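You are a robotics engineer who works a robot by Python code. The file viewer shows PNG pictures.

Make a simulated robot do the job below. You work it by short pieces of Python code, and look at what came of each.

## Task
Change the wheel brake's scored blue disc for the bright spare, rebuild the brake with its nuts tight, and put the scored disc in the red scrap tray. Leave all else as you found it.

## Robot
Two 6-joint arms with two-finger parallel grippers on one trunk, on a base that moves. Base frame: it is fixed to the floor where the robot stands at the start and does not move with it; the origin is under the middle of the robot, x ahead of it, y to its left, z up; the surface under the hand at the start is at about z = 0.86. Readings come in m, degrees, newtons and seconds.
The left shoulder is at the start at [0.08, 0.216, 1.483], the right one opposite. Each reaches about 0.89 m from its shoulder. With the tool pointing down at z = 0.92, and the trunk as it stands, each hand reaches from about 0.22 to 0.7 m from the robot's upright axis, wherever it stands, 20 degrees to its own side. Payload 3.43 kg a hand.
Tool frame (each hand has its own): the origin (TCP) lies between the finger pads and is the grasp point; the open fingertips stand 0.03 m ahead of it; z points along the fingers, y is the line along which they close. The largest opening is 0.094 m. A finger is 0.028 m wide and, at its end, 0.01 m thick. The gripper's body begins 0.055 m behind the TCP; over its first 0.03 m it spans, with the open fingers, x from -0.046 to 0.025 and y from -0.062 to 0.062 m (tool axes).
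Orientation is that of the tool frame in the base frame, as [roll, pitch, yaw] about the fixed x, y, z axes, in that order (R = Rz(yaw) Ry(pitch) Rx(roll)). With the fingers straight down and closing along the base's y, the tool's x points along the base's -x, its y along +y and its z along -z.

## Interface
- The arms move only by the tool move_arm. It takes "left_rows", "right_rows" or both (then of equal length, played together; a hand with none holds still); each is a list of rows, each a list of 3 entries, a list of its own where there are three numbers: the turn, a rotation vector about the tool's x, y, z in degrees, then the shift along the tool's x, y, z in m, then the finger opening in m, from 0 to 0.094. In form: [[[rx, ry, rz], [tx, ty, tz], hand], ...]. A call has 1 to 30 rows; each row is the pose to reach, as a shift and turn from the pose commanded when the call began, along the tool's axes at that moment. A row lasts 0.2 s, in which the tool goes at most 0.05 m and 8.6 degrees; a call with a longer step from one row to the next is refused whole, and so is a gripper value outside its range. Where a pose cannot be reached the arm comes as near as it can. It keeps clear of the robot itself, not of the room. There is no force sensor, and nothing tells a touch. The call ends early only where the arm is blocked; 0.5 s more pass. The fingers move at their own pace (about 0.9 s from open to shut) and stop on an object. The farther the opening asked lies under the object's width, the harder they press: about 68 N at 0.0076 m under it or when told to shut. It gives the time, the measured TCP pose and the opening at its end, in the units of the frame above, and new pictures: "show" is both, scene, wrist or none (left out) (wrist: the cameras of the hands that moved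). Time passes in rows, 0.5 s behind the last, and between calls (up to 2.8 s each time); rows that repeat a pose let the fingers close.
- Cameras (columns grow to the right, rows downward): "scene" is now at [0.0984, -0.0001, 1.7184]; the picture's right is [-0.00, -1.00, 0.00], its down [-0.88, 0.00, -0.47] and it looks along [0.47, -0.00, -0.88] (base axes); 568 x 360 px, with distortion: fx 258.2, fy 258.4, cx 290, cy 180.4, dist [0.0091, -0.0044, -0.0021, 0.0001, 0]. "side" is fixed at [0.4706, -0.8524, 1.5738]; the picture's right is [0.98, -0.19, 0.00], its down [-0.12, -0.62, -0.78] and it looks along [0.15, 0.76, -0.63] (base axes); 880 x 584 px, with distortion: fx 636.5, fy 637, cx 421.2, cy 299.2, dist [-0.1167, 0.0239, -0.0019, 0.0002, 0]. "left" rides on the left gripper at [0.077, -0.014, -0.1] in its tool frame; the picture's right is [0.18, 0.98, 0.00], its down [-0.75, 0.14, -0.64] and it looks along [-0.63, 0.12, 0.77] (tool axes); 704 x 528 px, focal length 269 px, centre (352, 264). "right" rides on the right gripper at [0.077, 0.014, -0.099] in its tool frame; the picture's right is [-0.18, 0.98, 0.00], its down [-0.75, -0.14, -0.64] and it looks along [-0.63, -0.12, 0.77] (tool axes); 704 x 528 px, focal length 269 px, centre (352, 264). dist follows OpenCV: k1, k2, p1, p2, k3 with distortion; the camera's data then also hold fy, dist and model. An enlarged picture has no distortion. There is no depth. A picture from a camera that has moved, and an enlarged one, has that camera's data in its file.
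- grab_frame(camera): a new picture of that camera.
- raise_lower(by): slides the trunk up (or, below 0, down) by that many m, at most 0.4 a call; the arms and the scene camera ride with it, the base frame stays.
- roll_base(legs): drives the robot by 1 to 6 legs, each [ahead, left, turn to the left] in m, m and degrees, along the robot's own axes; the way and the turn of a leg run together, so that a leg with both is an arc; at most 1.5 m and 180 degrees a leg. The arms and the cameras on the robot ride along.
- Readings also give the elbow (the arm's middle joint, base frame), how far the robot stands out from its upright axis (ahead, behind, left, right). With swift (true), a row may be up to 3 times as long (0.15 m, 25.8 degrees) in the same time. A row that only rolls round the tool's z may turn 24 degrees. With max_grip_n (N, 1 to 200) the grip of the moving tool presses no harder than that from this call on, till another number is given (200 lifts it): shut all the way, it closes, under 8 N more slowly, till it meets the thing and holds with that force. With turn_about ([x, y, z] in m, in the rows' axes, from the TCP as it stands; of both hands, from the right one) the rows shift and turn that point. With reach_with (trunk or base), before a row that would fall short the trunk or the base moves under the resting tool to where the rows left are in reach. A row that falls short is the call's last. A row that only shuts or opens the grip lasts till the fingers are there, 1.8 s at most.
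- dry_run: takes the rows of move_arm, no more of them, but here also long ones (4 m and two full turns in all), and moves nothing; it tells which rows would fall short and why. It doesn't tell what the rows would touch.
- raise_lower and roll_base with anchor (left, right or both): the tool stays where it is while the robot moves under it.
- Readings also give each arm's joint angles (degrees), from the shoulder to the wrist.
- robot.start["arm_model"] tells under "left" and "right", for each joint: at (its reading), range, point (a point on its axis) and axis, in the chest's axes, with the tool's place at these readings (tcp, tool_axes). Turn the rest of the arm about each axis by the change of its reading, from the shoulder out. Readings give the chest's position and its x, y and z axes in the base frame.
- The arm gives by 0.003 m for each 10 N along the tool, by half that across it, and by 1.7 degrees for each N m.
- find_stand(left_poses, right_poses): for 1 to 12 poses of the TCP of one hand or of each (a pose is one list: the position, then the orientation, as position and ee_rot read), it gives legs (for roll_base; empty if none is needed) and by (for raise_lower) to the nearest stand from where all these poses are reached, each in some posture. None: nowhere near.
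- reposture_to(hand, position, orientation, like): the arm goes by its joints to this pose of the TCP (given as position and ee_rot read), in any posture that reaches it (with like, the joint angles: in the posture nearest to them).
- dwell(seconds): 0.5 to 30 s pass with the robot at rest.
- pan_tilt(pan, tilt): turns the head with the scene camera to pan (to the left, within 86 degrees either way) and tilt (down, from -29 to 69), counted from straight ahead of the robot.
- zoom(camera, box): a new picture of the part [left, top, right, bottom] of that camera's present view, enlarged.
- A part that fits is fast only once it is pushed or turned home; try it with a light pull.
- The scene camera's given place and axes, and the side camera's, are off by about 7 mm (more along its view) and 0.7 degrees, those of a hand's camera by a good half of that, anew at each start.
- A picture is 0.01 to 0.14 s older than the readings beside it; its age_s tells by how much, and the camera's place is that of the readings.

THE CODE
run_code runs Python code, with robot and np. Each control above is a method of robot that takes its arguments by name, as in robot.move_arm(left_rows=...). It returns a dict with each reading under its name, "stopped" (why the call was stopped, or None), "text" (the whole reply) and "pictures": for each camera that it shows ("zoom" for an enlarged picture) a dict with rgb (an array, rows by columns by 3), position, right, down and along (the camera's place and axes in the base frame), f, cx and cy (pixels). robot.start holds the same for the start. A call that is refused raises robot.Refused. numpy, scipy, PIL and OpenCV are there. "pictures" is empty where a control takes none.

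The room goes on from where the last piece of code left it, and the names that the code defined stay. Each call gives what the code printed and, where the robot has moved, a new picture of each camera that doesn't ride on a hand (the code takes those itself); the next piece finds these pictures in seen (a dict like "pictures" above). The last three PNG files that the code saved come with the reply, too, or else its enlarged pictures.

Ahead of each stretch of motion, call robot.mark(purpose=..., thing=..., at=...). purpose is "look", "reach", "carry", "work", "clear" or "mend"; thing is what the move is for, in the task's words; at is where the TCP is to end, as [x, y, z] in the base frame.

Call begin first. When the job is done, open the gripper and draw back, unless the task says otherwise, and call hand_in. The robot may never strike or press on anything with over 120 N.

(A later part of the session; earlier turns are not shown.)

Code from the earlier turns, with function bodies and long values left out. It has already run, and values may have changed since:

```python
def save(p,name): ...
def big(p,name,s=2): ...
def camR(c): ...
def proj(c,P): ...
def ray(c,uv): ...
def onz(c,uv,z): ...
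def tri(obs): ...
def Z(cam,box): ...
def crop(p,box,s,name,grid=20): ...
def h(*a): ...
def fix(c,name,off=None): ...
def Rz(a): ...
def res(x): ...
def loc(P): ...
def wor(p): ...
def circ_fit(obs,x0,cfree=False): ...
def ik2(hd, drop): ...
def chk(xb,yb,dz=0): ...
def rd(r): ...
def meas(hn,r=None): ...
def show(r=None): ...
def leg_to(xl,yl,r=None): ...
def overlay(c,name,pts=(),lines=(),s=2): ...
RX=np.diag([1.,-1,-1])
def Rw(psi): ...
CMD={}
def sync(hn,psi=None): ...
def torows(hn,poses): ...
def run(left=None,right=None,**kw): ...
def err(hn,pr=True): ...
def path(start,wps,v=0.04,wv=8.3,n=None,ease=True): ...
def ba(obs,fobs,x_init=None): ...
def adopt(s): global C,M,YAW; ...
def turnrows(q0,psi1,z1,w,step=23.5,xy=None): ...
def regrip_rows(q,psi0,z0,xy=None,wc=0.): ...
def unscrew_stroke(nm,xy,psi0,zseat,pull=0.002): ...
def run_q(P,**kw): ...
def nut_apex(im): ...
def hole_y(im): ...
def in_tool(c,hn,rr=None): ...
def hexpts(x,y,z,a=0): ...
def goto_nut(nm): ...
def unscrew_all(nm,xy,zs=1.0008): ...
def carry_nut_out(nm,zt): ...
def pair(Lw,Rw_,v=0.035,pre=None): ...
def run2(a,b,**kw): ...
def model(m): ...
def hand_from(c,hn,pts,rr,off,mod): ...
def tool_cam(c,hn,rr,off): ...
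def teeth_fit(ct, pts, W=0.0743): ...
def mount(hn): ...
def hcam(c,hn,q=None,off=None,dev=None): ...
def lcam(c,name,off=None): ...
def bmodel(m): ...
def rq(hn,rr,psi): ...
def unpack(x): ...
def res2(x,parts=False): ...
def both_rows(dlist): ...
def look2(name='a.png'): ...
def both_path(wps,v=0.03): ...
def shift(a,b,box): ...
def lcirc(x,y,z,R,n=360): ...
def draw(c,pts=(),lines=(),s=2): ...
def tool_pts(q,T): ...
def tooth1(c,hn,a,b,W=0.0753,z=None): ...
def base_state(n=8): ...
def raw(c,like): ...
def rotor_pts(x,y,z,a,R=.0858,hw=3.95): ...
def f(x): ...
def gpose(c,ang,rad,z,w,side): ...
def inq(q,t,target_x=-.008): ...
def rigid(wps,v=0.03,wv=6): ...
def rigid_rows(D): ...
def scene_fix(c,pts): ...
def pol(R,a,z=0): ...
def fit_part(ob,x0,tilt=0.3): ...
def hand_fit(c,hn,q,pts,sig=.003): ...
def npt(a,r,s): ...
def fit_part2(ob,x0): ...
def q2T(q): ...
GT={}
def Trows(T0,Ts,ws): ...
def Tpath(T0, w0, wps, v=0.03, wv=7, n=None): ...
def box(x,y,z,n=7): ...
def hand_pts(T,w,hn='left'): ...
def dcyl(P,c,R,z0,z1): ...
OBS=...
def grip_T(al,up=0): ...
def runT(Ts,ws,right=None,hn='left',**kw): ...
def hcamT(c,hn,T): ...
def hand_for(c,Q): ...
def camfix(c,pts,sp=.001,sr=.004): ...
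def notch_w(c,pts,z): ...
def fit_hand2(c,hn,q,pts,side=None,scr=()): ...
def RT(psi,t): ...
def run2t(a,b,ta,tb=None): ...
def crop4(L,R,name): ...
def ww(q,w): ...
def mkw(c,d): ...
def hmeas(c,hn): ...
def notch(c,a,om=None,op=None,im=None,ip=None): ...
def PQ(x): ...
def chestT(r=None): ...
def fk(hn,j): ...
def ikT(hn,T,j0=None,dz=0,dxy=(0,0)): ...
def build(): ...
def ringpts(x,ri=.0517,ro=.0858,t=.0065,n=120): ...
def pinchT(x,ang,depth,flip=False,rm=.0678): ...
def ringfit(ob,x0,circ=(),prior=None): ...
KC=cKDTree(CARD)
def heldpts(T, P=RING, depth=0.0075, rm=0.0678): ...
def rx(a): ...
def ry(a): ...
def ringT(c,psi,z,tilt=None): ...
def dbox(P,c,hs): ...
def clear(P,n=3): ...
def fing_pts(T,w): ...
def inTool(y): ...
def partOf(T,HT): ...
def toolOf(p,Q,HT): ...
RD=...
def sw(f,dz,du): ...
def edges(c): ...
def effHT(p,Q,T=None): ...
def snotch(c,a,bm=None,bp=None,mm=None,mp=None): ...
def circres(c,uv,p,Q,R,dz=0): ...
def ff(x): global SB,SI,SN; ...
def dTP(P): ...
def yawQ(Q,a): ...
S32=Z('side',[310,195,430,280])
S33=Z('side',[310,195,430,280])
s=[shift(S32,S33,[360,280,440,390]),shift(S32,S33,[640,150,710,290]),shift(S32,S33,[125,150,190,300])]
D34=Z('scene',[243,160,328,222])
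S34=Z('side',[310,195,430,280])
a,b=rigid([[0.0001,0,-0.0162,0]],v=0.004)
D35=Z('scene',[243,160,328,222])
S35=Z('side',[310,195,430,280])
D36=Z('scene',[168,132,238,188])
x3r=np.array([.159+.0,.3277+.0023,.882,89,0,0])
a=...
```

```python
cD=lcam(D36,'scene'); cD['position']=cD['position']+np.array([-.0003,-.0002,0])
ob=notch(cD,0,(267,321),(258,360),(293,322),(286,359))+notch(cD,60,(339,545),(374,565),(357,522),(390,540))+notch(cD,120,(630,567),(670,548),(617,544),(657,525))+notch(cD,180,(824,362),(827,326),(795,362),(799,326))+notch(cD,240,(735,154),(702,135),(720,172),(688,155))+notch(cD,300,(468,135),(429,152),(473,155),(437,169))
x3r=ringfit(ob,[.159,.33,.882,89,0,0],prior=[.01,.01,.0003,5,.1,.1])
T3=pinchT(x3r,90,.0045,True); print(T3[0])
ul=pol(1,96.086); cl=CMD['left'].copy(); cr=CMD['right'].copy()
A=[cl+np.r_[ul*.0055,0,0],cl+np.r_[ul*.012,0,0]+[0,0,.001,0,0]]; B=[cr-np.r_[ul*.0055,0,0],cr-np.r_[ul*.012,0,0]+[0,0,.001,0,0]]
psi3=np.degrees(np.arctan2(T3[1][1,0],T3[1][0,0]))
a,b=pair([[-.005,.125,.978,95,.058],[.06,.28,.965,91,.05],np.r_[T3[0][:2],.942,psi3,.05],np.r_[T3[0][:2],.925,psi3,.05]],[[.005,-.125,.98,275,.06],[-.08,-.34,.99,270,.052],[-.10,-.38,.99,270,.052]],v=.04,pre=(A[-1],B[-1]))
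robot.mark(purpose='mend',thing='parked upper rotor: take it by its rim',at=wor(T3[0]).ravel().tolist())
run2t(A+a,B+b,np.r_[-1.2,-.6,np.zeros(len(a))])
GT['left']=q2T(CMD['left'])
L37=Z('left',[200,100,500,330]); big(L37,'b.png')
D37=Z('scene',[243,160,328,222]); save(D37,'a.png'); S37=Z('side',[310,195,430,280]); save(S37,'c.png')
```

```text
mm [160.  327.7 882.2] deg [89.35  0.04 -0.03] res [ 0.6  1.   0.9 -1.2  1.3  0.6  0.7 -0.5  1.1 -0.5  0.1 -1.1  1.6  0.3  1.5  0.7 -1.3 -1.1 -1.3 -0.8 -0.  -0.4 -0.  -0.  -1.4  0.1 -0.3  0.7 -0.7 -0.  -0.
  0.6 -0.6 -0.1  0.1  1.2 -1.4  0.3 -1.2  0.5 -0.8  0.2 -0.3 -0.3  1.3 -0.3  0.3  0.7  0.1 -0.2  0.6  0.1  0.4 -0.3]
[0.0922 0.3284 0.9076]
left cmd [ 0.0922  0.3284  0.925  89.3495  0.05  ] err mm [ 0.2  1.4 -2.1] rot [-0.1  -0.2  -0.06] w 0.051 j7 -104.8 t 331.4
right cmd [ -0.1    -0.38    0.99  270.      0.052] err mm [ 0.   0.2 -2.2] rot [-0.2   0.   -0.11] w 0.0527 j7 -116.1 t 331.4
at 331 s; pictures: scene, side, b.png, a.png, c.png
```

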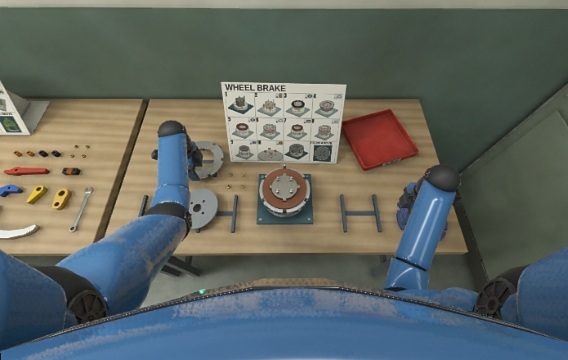

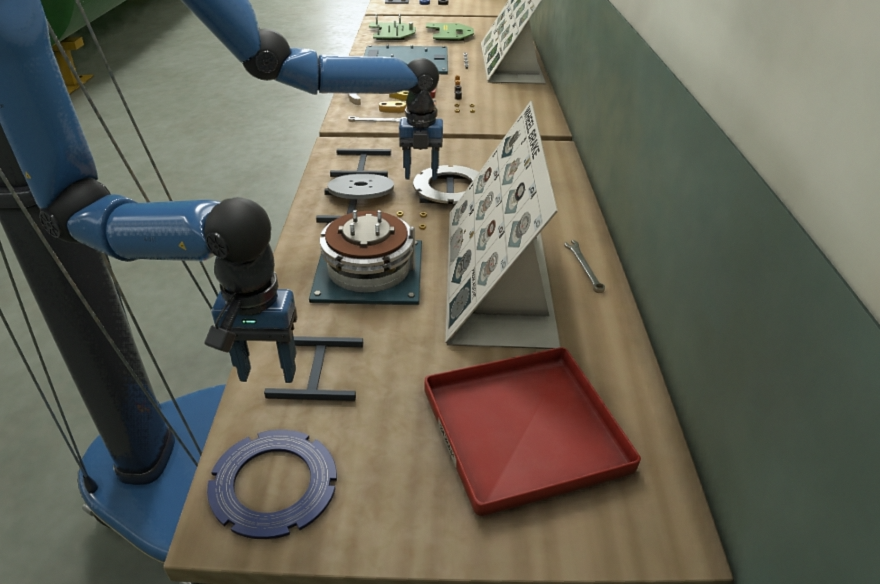

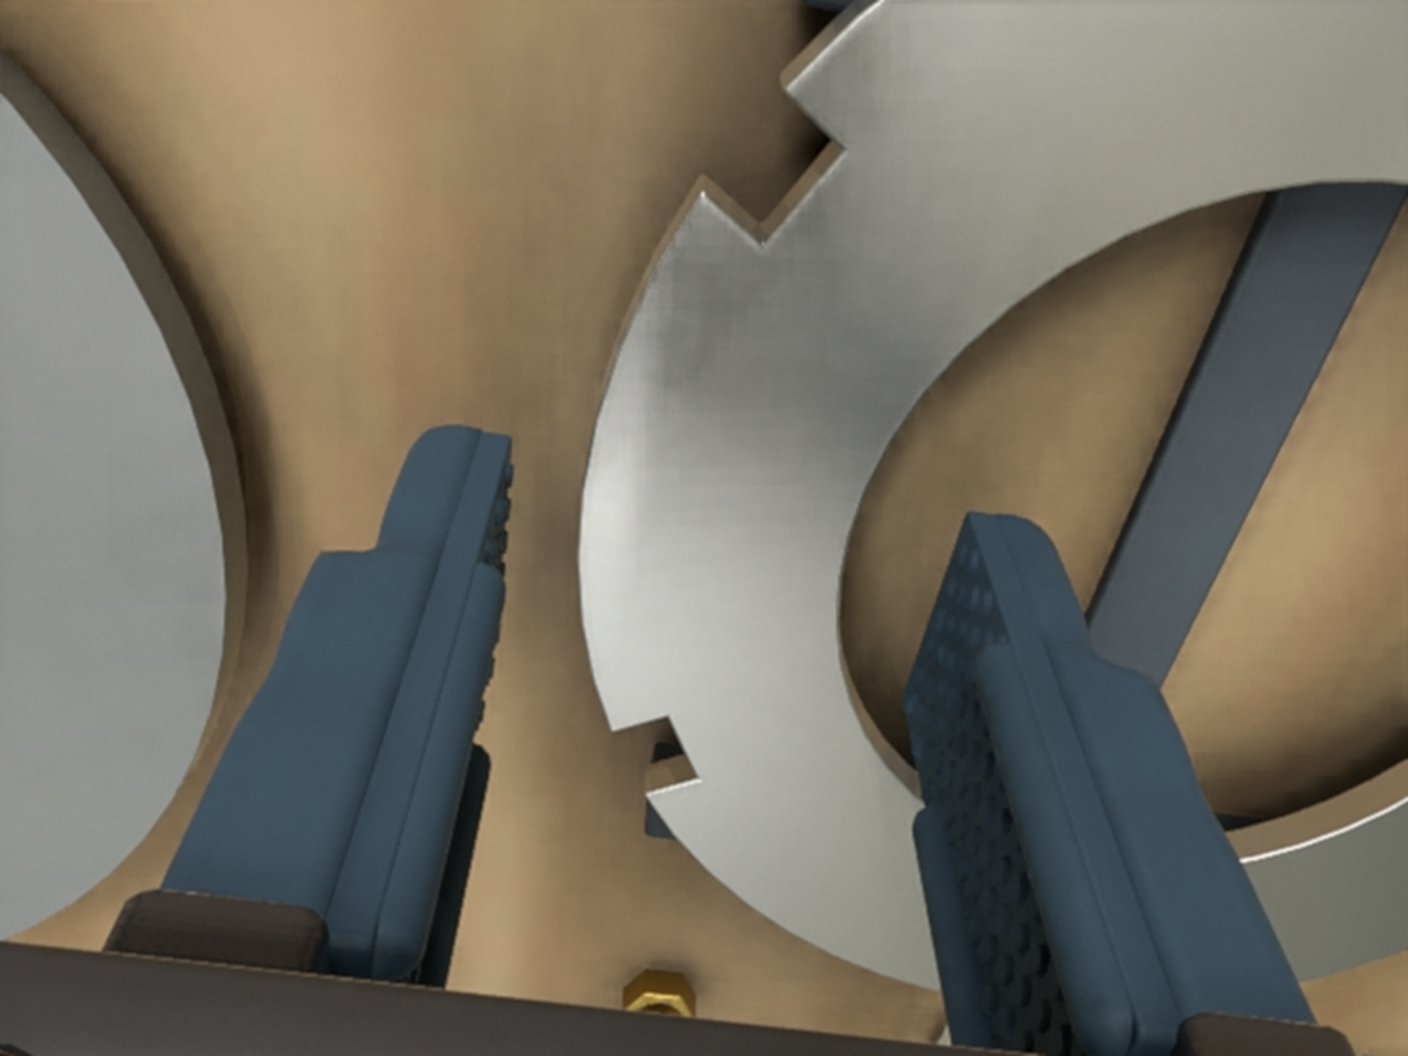

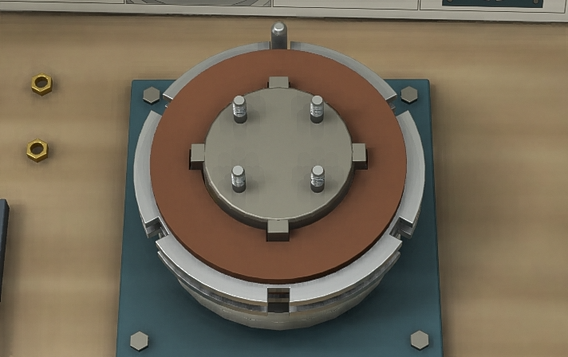

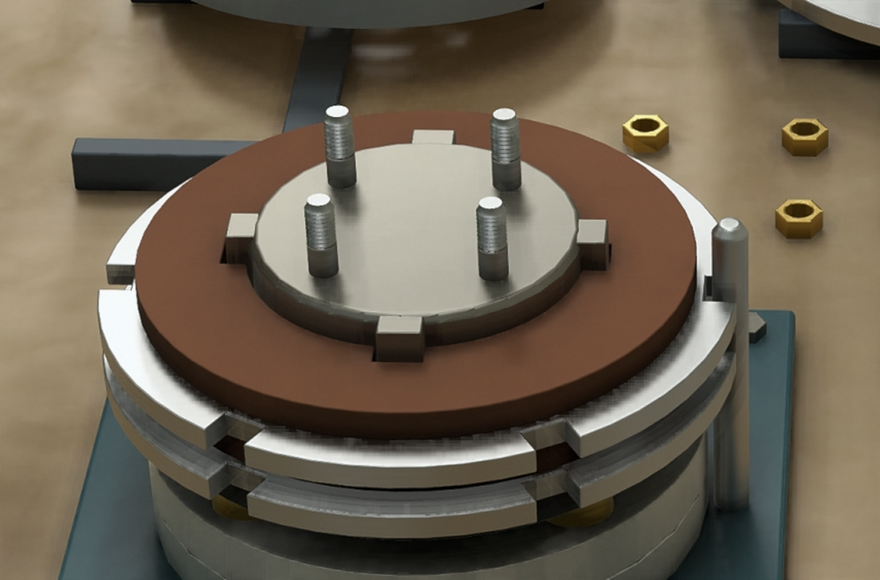

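```python
cT=hcamT(L37,'left',GT['left'])
ob=notch(cT,60,(787,90),(703,190),(847,149),(762,247))+notch(cT,120,(612,730),(646,794),(668,716),(701,779))
circ=[(cT,h(*u),.0517,0) for u in[(1330,181),(1150,226),(1000,318),(890,440),(838,620),(870,745),(1260,859),(1400,803)]]+[(cT,h(*u),.0858,0) for u in[(580,550),(620,350),(750,910),(900,979),(1350,971)]]
x3b=ringfit(ob,x3r,circ,prior=[.003,.003,.002,2,.3,.3])
x3c=x3b.copy(); x3c[4:]=0
T3=pinchT(x3c,90,.0050,True); print(T3[0],GT['left'][1].T@(T3[0]-GT['left'][0]))
```

```text
mm [160.2 329.4 884. ] deg [89.07 -0.03  0.04] res [-1.3  0.2  0.6  0.3 -1.5 -0.2  0.6 -1.7  0.2  0.8 -0.7 -0.3 -0.5  0.1 -1.9  0.   0.6 -0.1 -0.2  1.2  0.1  1.4  0.4 -0.7  0.1  0.5  2.1 -0.7  0.3  0.1  0.6
  0.9 -0.1 -0.2  0.2]
[0.0924 0.3305 0.909 ] [0.0021 0.0002 0.016 ]
at 331 s; pictures: none, as the robot has not moved
```

```python
p0,R0=GT['left']; T3=(p0+np.r_[.0002,0,-.016],R0)
Ts,ws=Tpath(GT['left'],.05,[(T3[0],R0,.044)],n=3)
runT(Ts+[T3,T3],ws+[.039,0.])
L38=Z('left',[200,100,500,330])
robot.mark(purpose='mend',thing='upper rotor: back onto the hub',at=wor([0,.068,1.0]).ravel().tolist())
runT([(T3[0]+[0,0,z],R0) for z in(.004,.012,.02)],[0]*3)
L39=Z('left',[200,100,500,330]); big(L39,'b.png'); print(shift(L38,L39,[335,50,440,150]),shift(L38,L39,[290,385,360,450]))
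```

```text
left err [ 1.7 -0.  -1.9] [-0.1   0.1   0.14] w 0.0359 [14.4, 29.1, 0.0, 51.0, 0.1, -80.1, -104.8] 332.9 [-0.833, 0.007]
left err [-0.8  0.8 -2.5] [0.01 1.   0.04] w 0.0358 [14.4, 28.2, 0.0, 56.4, -0.2, -85.4, -104.7] 334.1 [-0.833, 0.007]
[-0.1  -0.39  0.9 ] [ 0.46 -0.07  0.97]
at 334 s; pictures: scene, side, b.png
```

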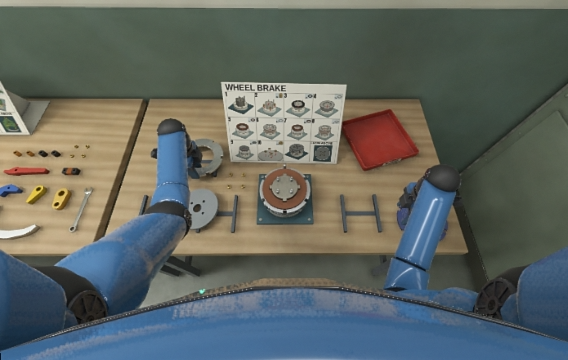

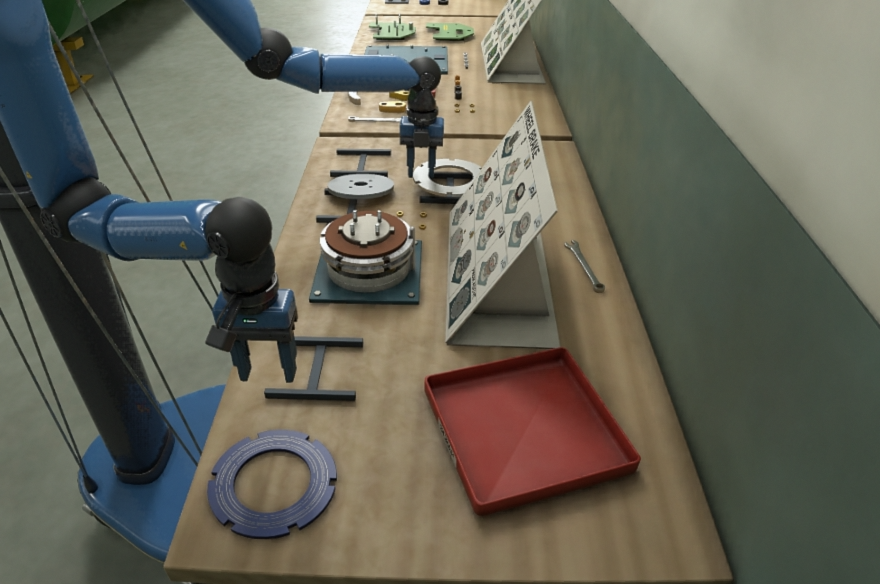

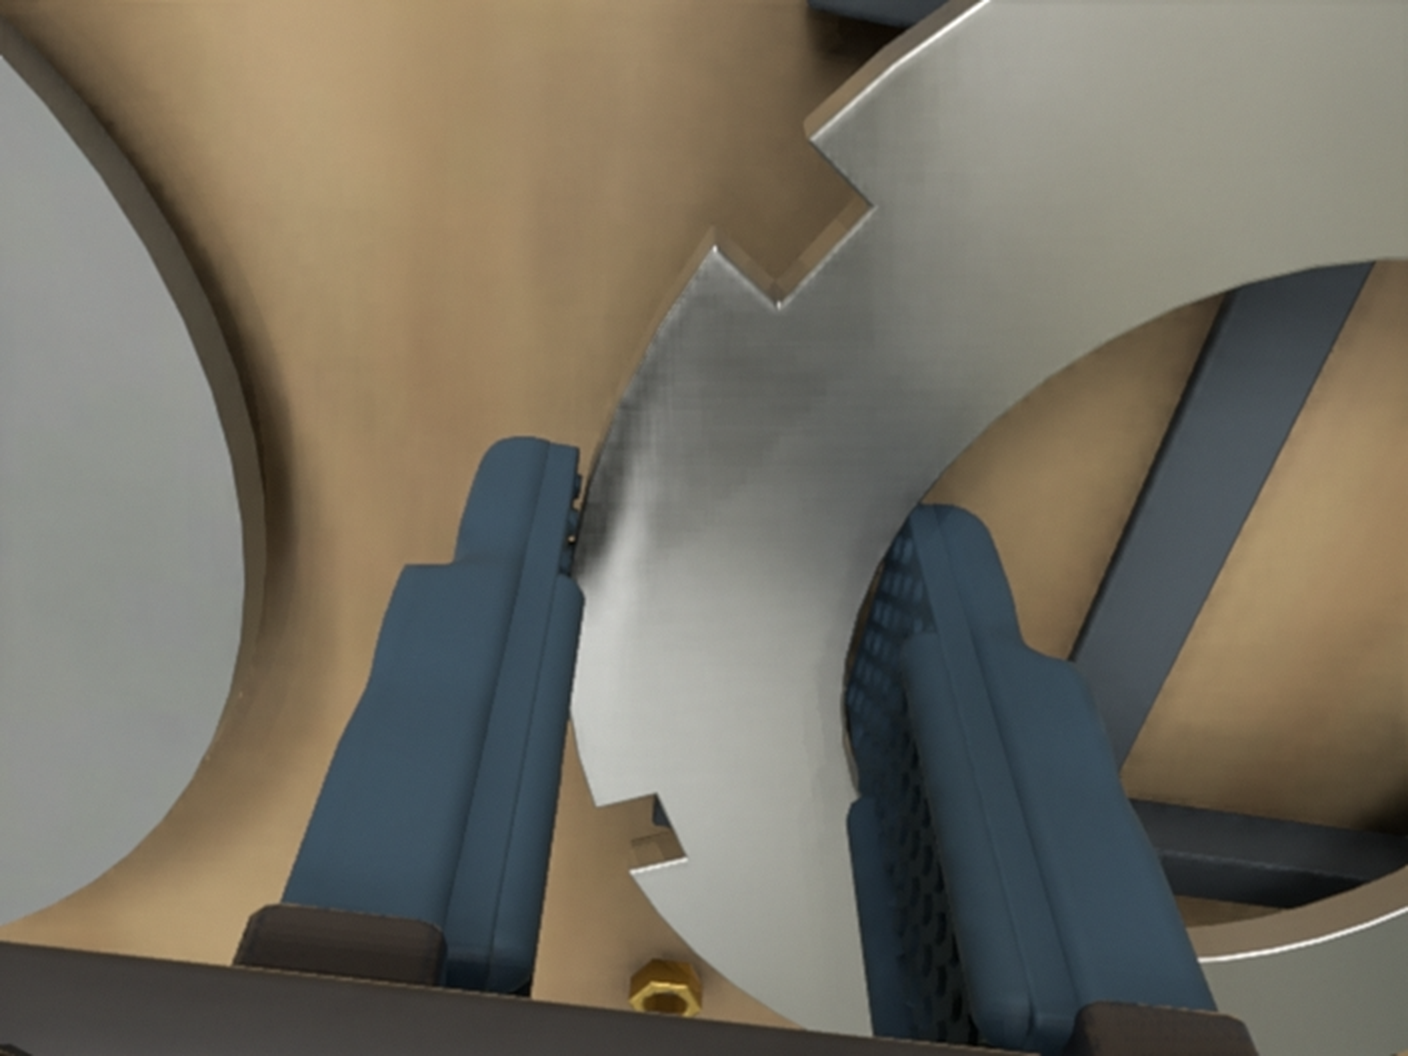

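```python
HT=effHT(*PQ(np.r_[x3r[:2],.882,x3r[3],0,0]),T3)
OBS['S2']=((0,0),.0755,.9416,.9511)
keys=[(np.array([.13,.305,.945]),Rz(76)),(np.array([.06,.2,.99]),Rz(38)),(np.array([.02,.1,1.002]),Rz(13)),(np.array([.003,.015,1.002]),Rz(1)),(np.array([.0003,.0003,.99]),Rz(0)),(np.array([.0003,.0003,.975]),Rz(0))]
Ts,ws=Tpath(GT['left'],0,[toolOf(p,Q,HT)+(0,) for p,Q in keys],v=.026,wv=7)
ok=True
for T in Ts:
    p,Q=partOf(T,HT); P=p+RD@Q.T; H=hand_pts(T,.036); j=ikT('left',T); k=round(KC.query(np.vstack([P,H]))[0].min()*1000); print(T[0].round(3),j[[5,6]],clear(P,1),clear(H,1),k); ok&=k>15 and j[5]>-113.5
if ok:
    runT(Ts,ws)
    L40=Z('left',[200,100,500,330]); print(shift(L39,L40,[335,50,440,150]),shift(L39,L40,[290,385,360,450]))
    D40=Z('scene',[243,160,328,222]); big(D40,'a.png')
    S40=Z('side',[310,195,430,280]); big(S40,'c.png')
```

```text
[0.086 0.328 0.94 ] [ -88.6 -107.7] [('table', 45.5)] [('table', 49.0)] 25
[0.072 0.324 0.962] [ -94.2 -113.9] [('nFL', 61.6)] [('barL', 65.8)] 23
[0.06  0.319 0.977] [ -98.2 -120.6] [('barL', 73.9)] [('barL', 74.7)] 23
[0.05  0.311 0.988] [-101.1 -126.8] [('barL', 80.7)] [('barL', 83.2)] 25
[0.04  0.3   0.997] [-103.6 -132.7] [('barL', 88.6)] [('barL', 91.8)] 30
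[0.032 0.286 1.005] [-105.6 -138.1] [('R2', 92.9)] [('barL', 99.5)] 39
[0.025 0.271 1.011] [-107.3 -143.3] [('R2', 73.4)] [('barL', 105.9)] 50
[0.019 0.255 1.017] [-108.7 -148.2] [('R2', 57.2)] [('barL', 111.2)] 62
[0.014 0.236 1.021] [-109.8 -152.7] [('S2', 43.7)] [('barR', 117.8)] 74
[0.01  0.214 1.025] [-110.7 -156.6] [('riby', 37.4)] [('R2', 110.8)] 86
[0.007 0.189 1.028] [-111.4 -159.8] [('stud0', 17.4)] [('R2', 91.5)] 97
[0.005 0.163 1.029] [-111.6 -161.8] [('stud0', 13.3)] [('R2', 74.3)] 105
[0.004 0.137 1.029] [-111.5 -162.7] [('stud0', 13.3)] [('S2', 57.9)] 110
[0.003 0.112 1.029] [-111.2 -163. ] [('stud1', 13.3)] [('S2', 48.5)] 115
[0.002 0.086 1.029] [-110.9 -162.5] [('stud3', 13.3)] [('stud0', 36.3)] 118
[0.    0.068 1.015] [-108.3 -161.4] [('stud3', 15.3)] [('stud0', 15.4)] 115
[0.    0.068 1.002] [-106.1 -161.4] [('pin', 5.5)] [('hub', 12.0)] 108
left err [-0.1 -0.2 -3.1] [ 0.4  -0.3   0.29] w 0.0358 [-18.5, 11.9, 0.0, 93.9, -0.5, -105.5, -161.2] 338.1 [-0.833, 0.007]
[-0.16  1.04  0.63] [-40.   -40.     0.27]
at 338 s; pictures: scene, side, a.png, c.png
```

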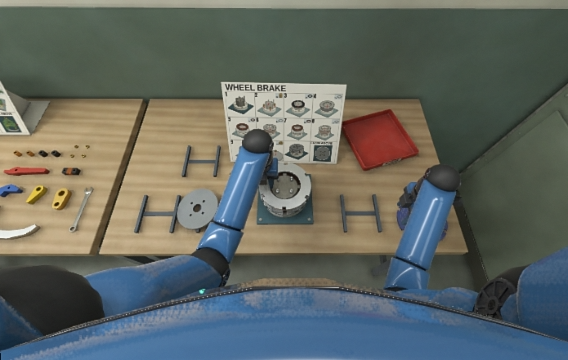

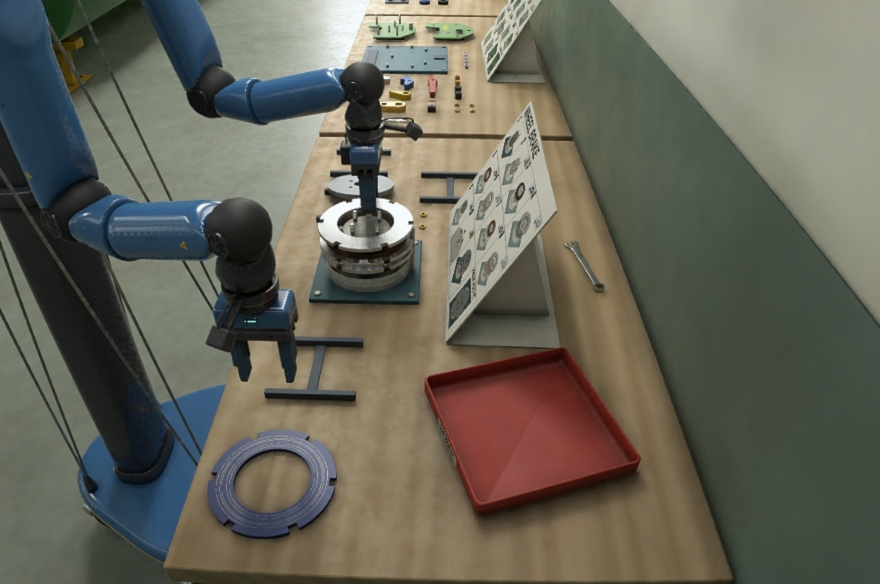

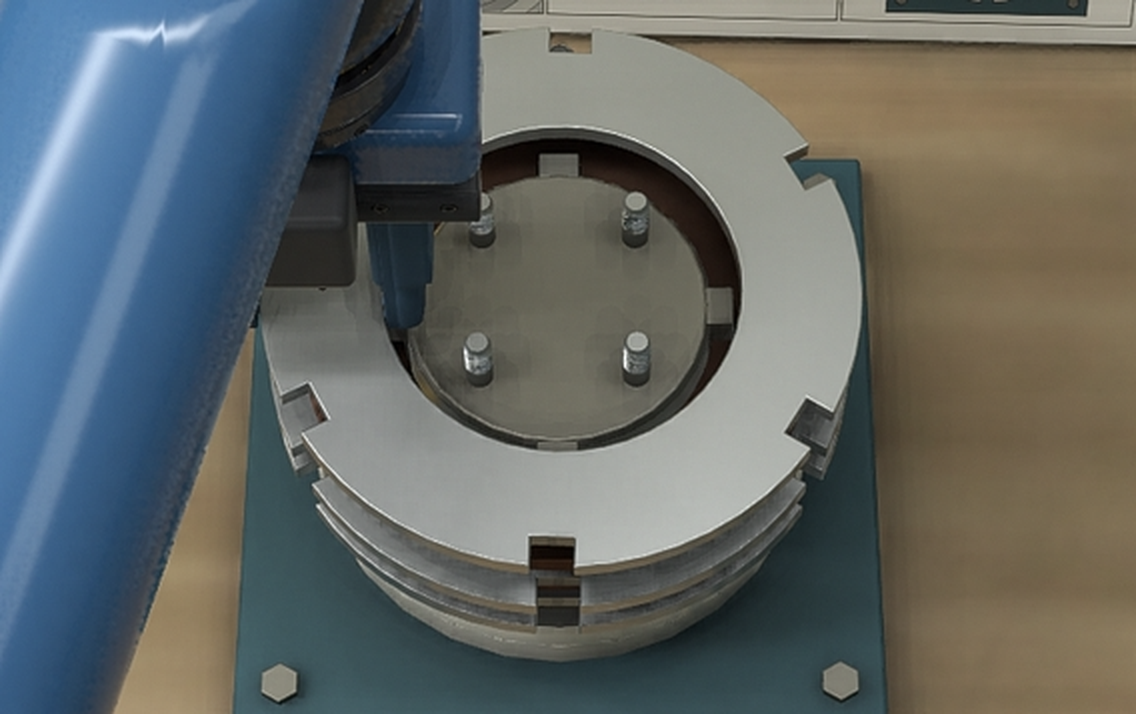

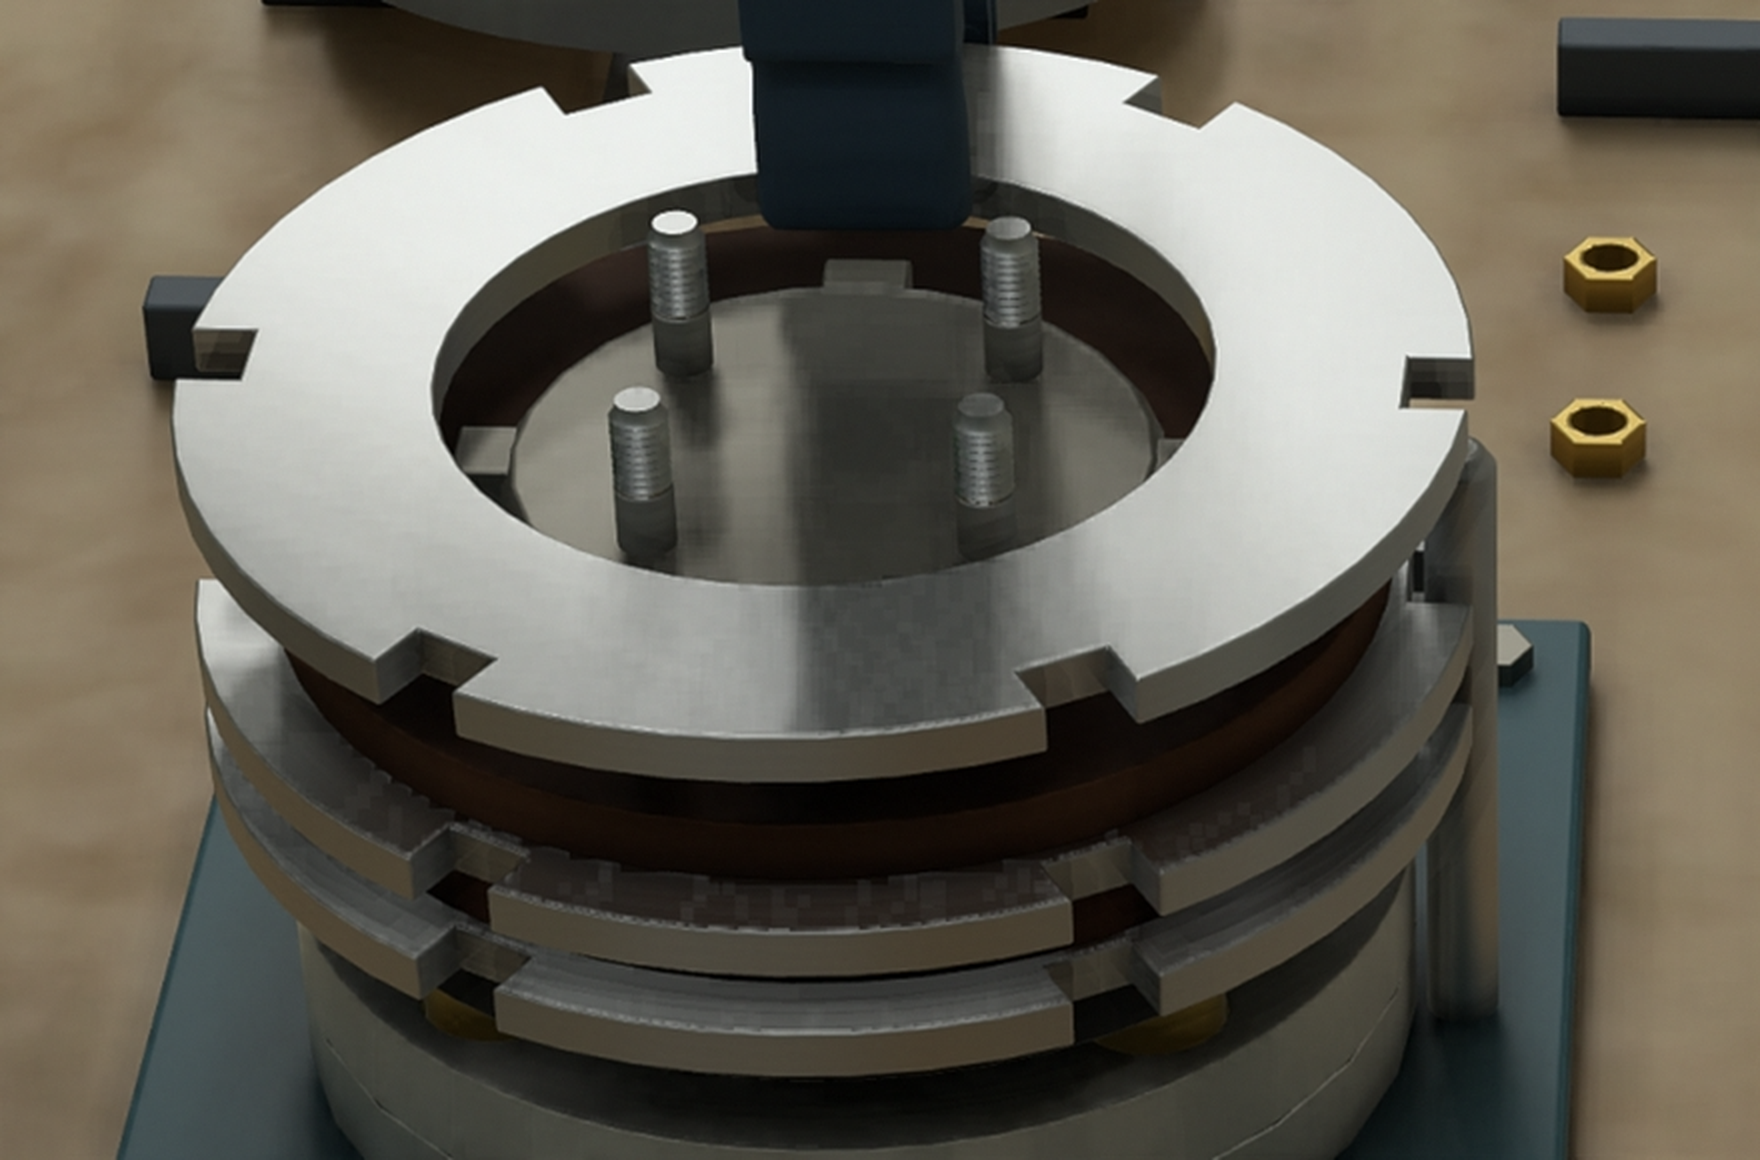

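```python
cD=scene_fix(D40,[('sFR',h(636,202)),('sNL',h(477,342)),('sNR',h(637,342)),('bNL',h(280,682)),('bNR',h(841,680))])
cS=camfix(lcam(S40,'side'),[('sNR',h(637,399)),('sFR',h(980,404)),('sNL',h(674,222)),('sFL',h(1008,228))],sp=.0005,sr=.0005)
ob=notch(cD,0,(593,28),(549,27))+notch(cD,300,(831,178),(807,144),(805,189),(783,156))+notch(cD,240,(809,446),(833,411),(785,431),(807,396))+notch(cD,180,(528,565),(576,567),(529,535),(576,537))+notch(cD,120,(280,397),(302,433),(308,382),(329,419))
ob+=notch(cS,240,(374,661),(455,691),(416,629),(497,658))+notch(cS,300,(1046,707),(1138,681),(1014,670),(1111,645))+notch(cS,0,(1467,410),(1471,359),(1398,407),(1406,356))+notch(cS,60,(1236,102),(1158,75),(1200,128),(1123,103))+notch(cS,120,(630,64),(542,87),(651,92),(567,114))+notch(cS,180,(193,328),(175,380),(258,329),(242,380))
xs=ringfit(ob,[0,0,.975,-1.5,0,0])
HT=effHT(*PQ(xs))
T1=toolOf(np.array([.0002,.0001,.971]),Rz(-.15),HT); T1b=toolOf(np.array([.0002,.0001,.9682]),Rz(-.15),HT)
Ts,ws=Tpath(GT['left'],0,[T1+(0,),T1b+(0,)],n=4)
runT(Ts,ws)
D41=Z('scene',[243,160,328,222]); big(D41,'a.png')
S41=Z('side',[310,195,430,280]); big(S41,'c.png')
```

```text
scene shift [-0.3 -0.   0.3] [-0.1 -0.7  0.3  0.5  0.2  0.1 -0.2 -0.2 -0.1  0.3 -0.2 -0.   0.2]
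cam shift [ 0. -0.  0.] [ 0.  0. -0.] [-0.1  0.1  0.5  1.1  0.  -0.6 -0.4 -0.6]
mm [ -0.   -1.  974.2] deg [-1.75  0.68 -0.71] res [-0.2  0.8  0.9  0.7 -0.6  0.1  0.6  0.5 -0.   0.6  0.3  0.4  0.3  0.3 -0.6  0.3 -0.7  0.5 -0.6  0.6  0.5 -0.6 -0.6 -0.9  0.6  0.1 -0.1 -0.3  1.8 -0.9  0.6
 -0.7  1.3  0.2  0.6 -0.2  2.5 -0.4  0.6 -0.3  2.4 -0.1  0.5  0.4 -1.2 -0.8 -1.8 -0.9  1.3  1.  -2.   0.5 -2.3 -0.5 -1.2 -0.6  0.5  0.2 -0.1  0.1 -2.1 -0.2
  0.   0.8 -1.5 -0.1  0.1 -0.1 -0.9  0.5  1.2 -0.3 -0.2  0.2 -0.2 -0.1  2.  -0.   2.5 -0.7  0.5  0.2  0.3  0. ]
left err [ 0.9  0.9 -1.7] [-0.01 -0.12 -0.1 ] w 0.0358 [-17.5, 11.9, 0.0, 92.8, 0.9, -105.0, -160.5] 339.7 [-0.833, 0.007]
at 340 s; pictures: scene, side, a.png, c.png
```

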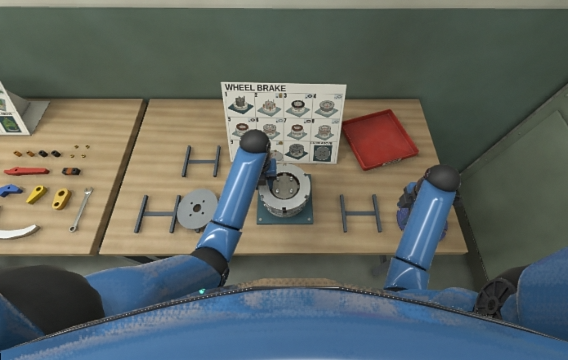

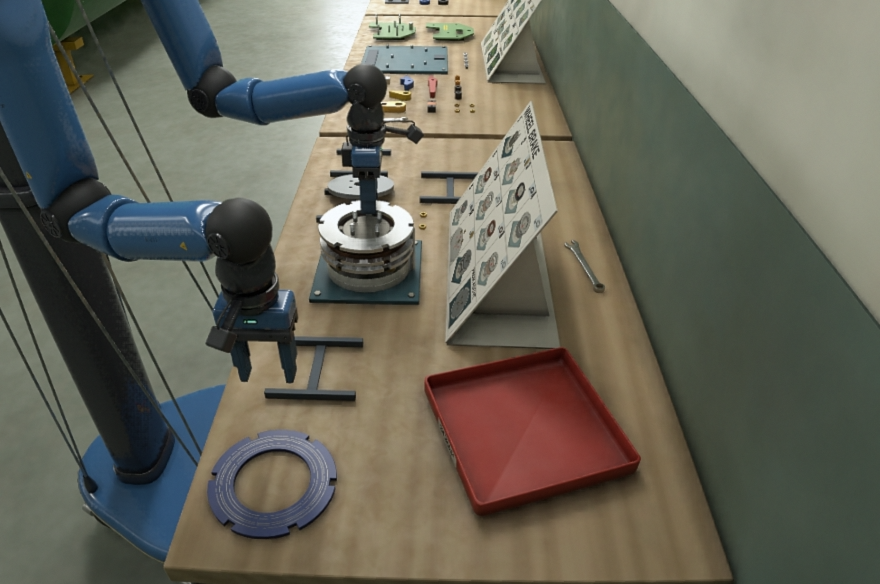

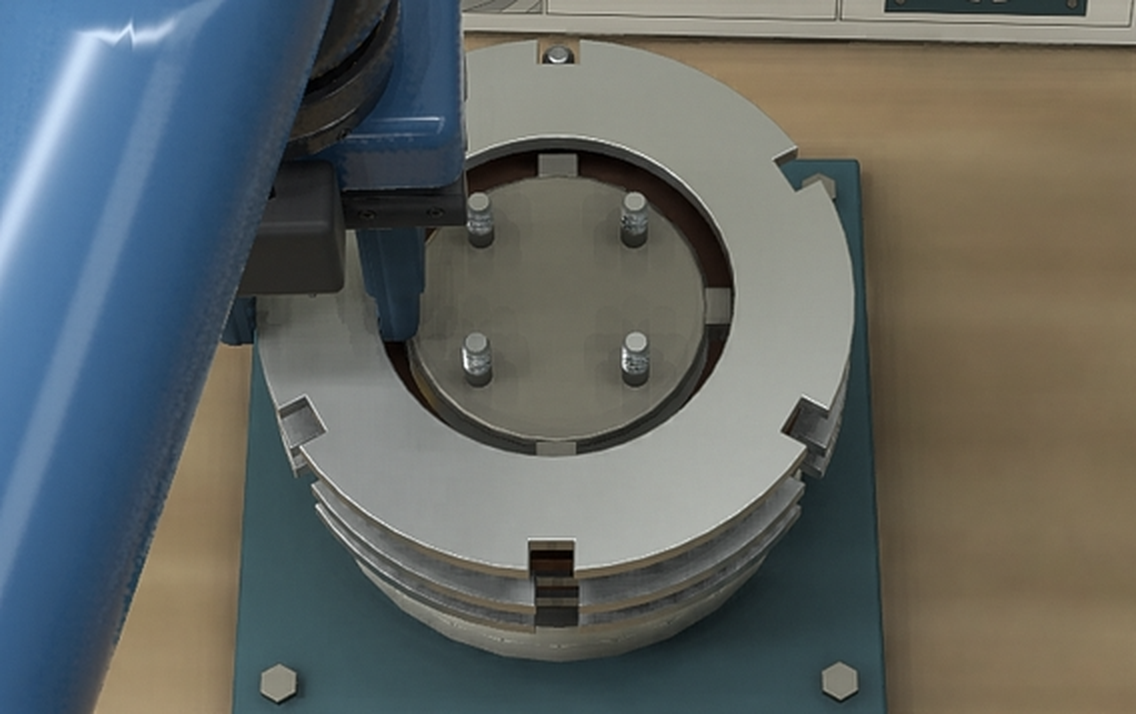

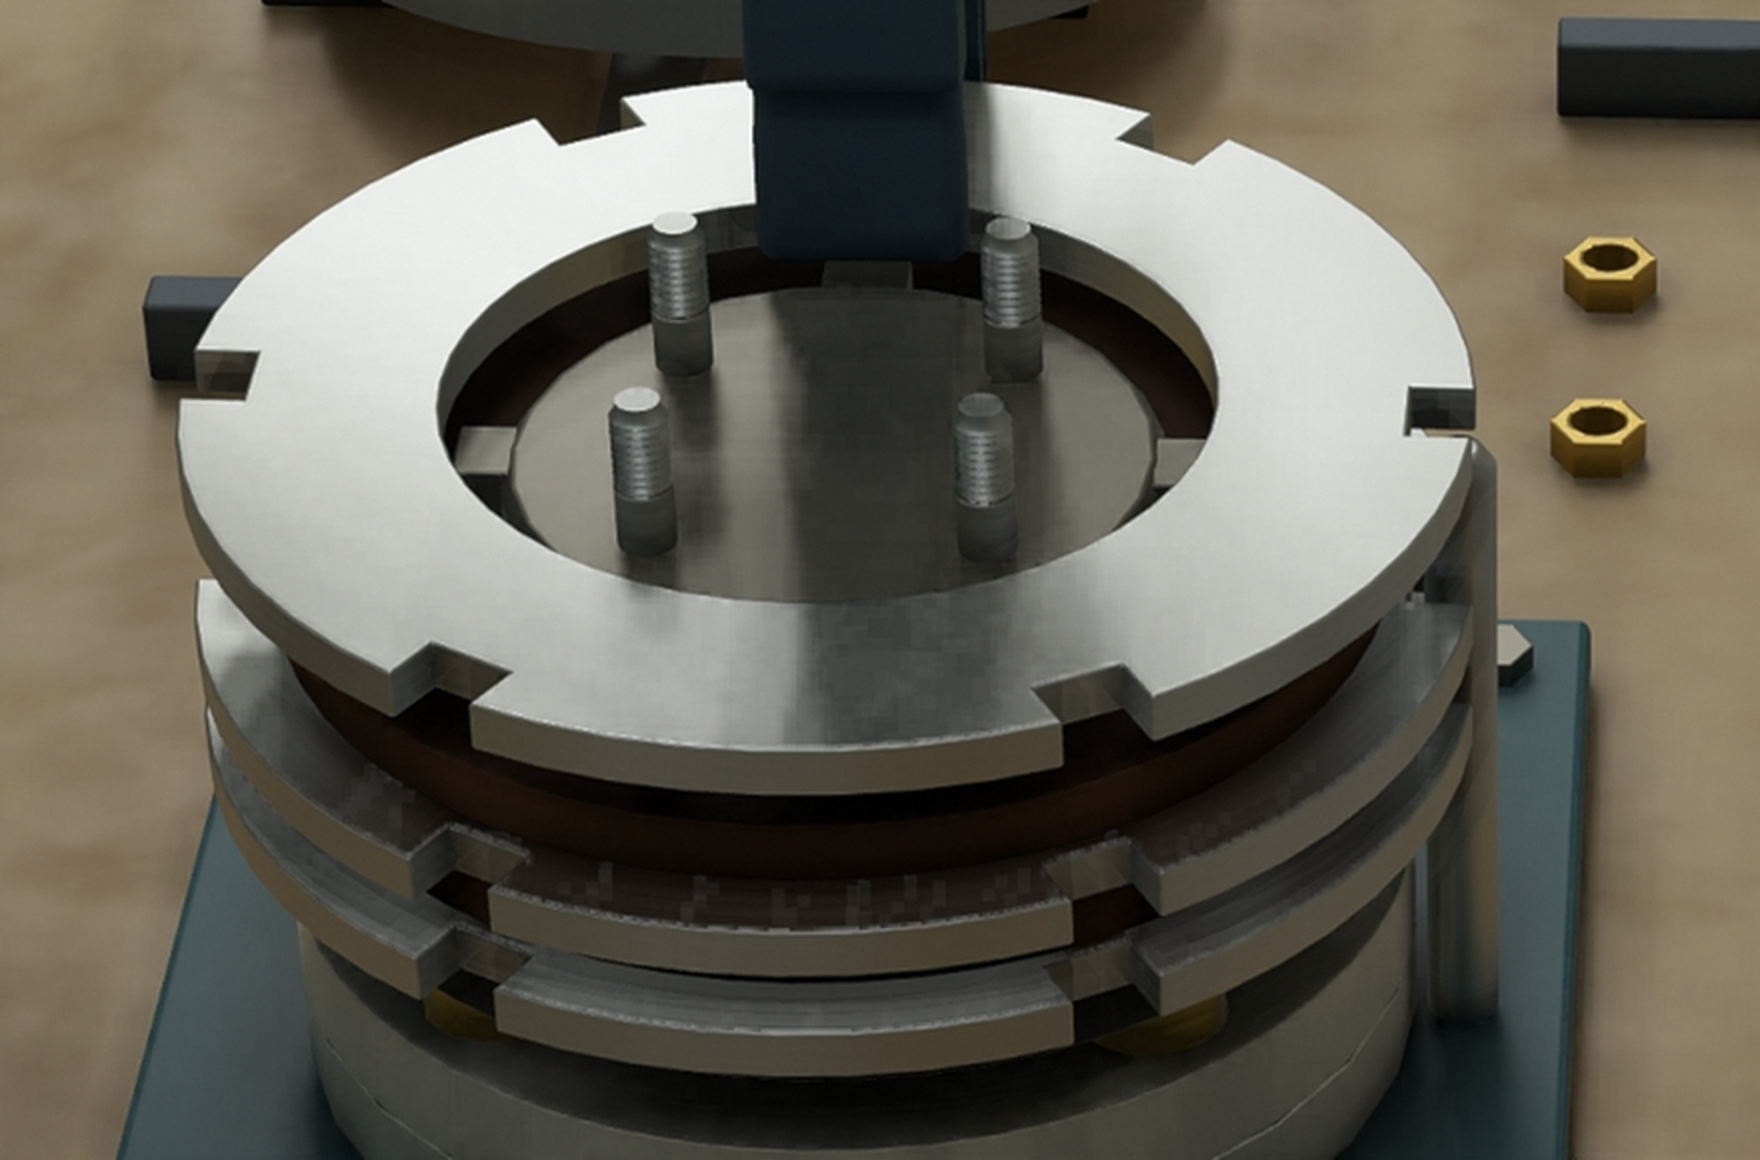

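```python
cD=scene_fix(D41,[('sFR',h(635,202)),('sNL',h(476,342)),('sNR',h(635,342)),('bNL',h(278,682)),('bNR',h(840,680))])
ob=notch(cD,0,(581,39),(536,39))+notch(cD,300,(822,181),(797,148),(795,193),(773,160))+notch(cD,240,(806,445),(829,409),(780,430),(802,395))+notch(cD,180,(528,569),(576,570),(528,539),(575,540))+notch(cD,120,(276,410),(299,446),(304,395),(325,431))
ob+=notch(cS,240,(388,675),(471,706),(430,642),(513,671))+notch(cS,300,(1062,724),(1153,698),(1030,686),(1124,663))+notch(cS,0,(1471,437),(1474,388),(1403,435),(1408,386))+notch(cS,60,(1229,140),(1149,112),(1194,164),(1115,138))+notch(cS,120,(622,98),(536,119),(645,125),(560,145))+notch(cS,180,(196,349),(179,400),(261,351),(246,400))
xs=ringfit(ob,[0,0,.969,0,0,0])
HT=effHT(*PQ(xs))
keys=[(np.array([.0002,.0001,.9678]),Rz(-.2)),(np.array([.0002,.0001,.9662]),Rz(-.2)),(np.array([.0002,.0001,.9648]),rx(.4)@Rz(-.2)),(np.array([.0002,.0001,.9636]),rx(1.6)@Rz(-.2)),(np.array([.0002,.0001,.9625]),rx(2.8)@Rz(-.2)),(np.array([.0002,.0001,.9621]),rx(3.2)@Rz(-.2))]
runT([toolOf(p,Q,HT) for p,Q in keys],[0]*6)
D42=Z('scene',[243,160,328,222]); big(D42,'a.png')
S42=Z('side',[310,195,430,280]); big(S42,'c.png')
```

```text
scene shift [-0.2 -0.2 -0. ] [-0.6 -0.8 -0.4  0.5  0.9  0.   0.5 -0.1 -0.4  0.4 -0.2 -0.1 -0. ]
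mm [  0.1   0.6 969.3] deg [-0.54 -0.54  0.49] res [-0.4  0.5  1.3  0.5 -1.3 -0.8  0.  -0.4  0.  -0.6 -0.1 -0.2 -0.2 -0.1 -1.1  0.3 -0.3  0.6 -0.6  0.5  0.3 -0.3 -0.9 -0.8  0.5  0.5 -0.2  0.   2.4 -0.6  1.
 -1.   1.7  0.2  1.3 -0.3  2.8 -0.8  0.5 -1.3  2.2  0.6 -0.2  0.9 -1.  -1.3 -1.7 -0.7  0.9  1.4 -1.5  0.7 -2.7  0.1 -2.  -0.1 -0.2  0.2 -0.3 -0.1 -2.4 -0.8
  0.5  0.8 -1.7 -0.2  0.6  0.3 -0.7  0.   0.9 -0.5 -0.4 -0.1  0.5 -0.   1.4  0.3  2.3 -0.7 -0.   0.2  0.2  0.3]
left err [ 0.4  0.6 -1.4] [-0.04 -0.    0.15] w 0.0358 [-19.6, 12.3, 0.0, 91.8, -2.7, -105.3, -158.8] 341.4 [-0.833, 0.007]
at 341 s; pictures: scene, side, a.png, c.png
```

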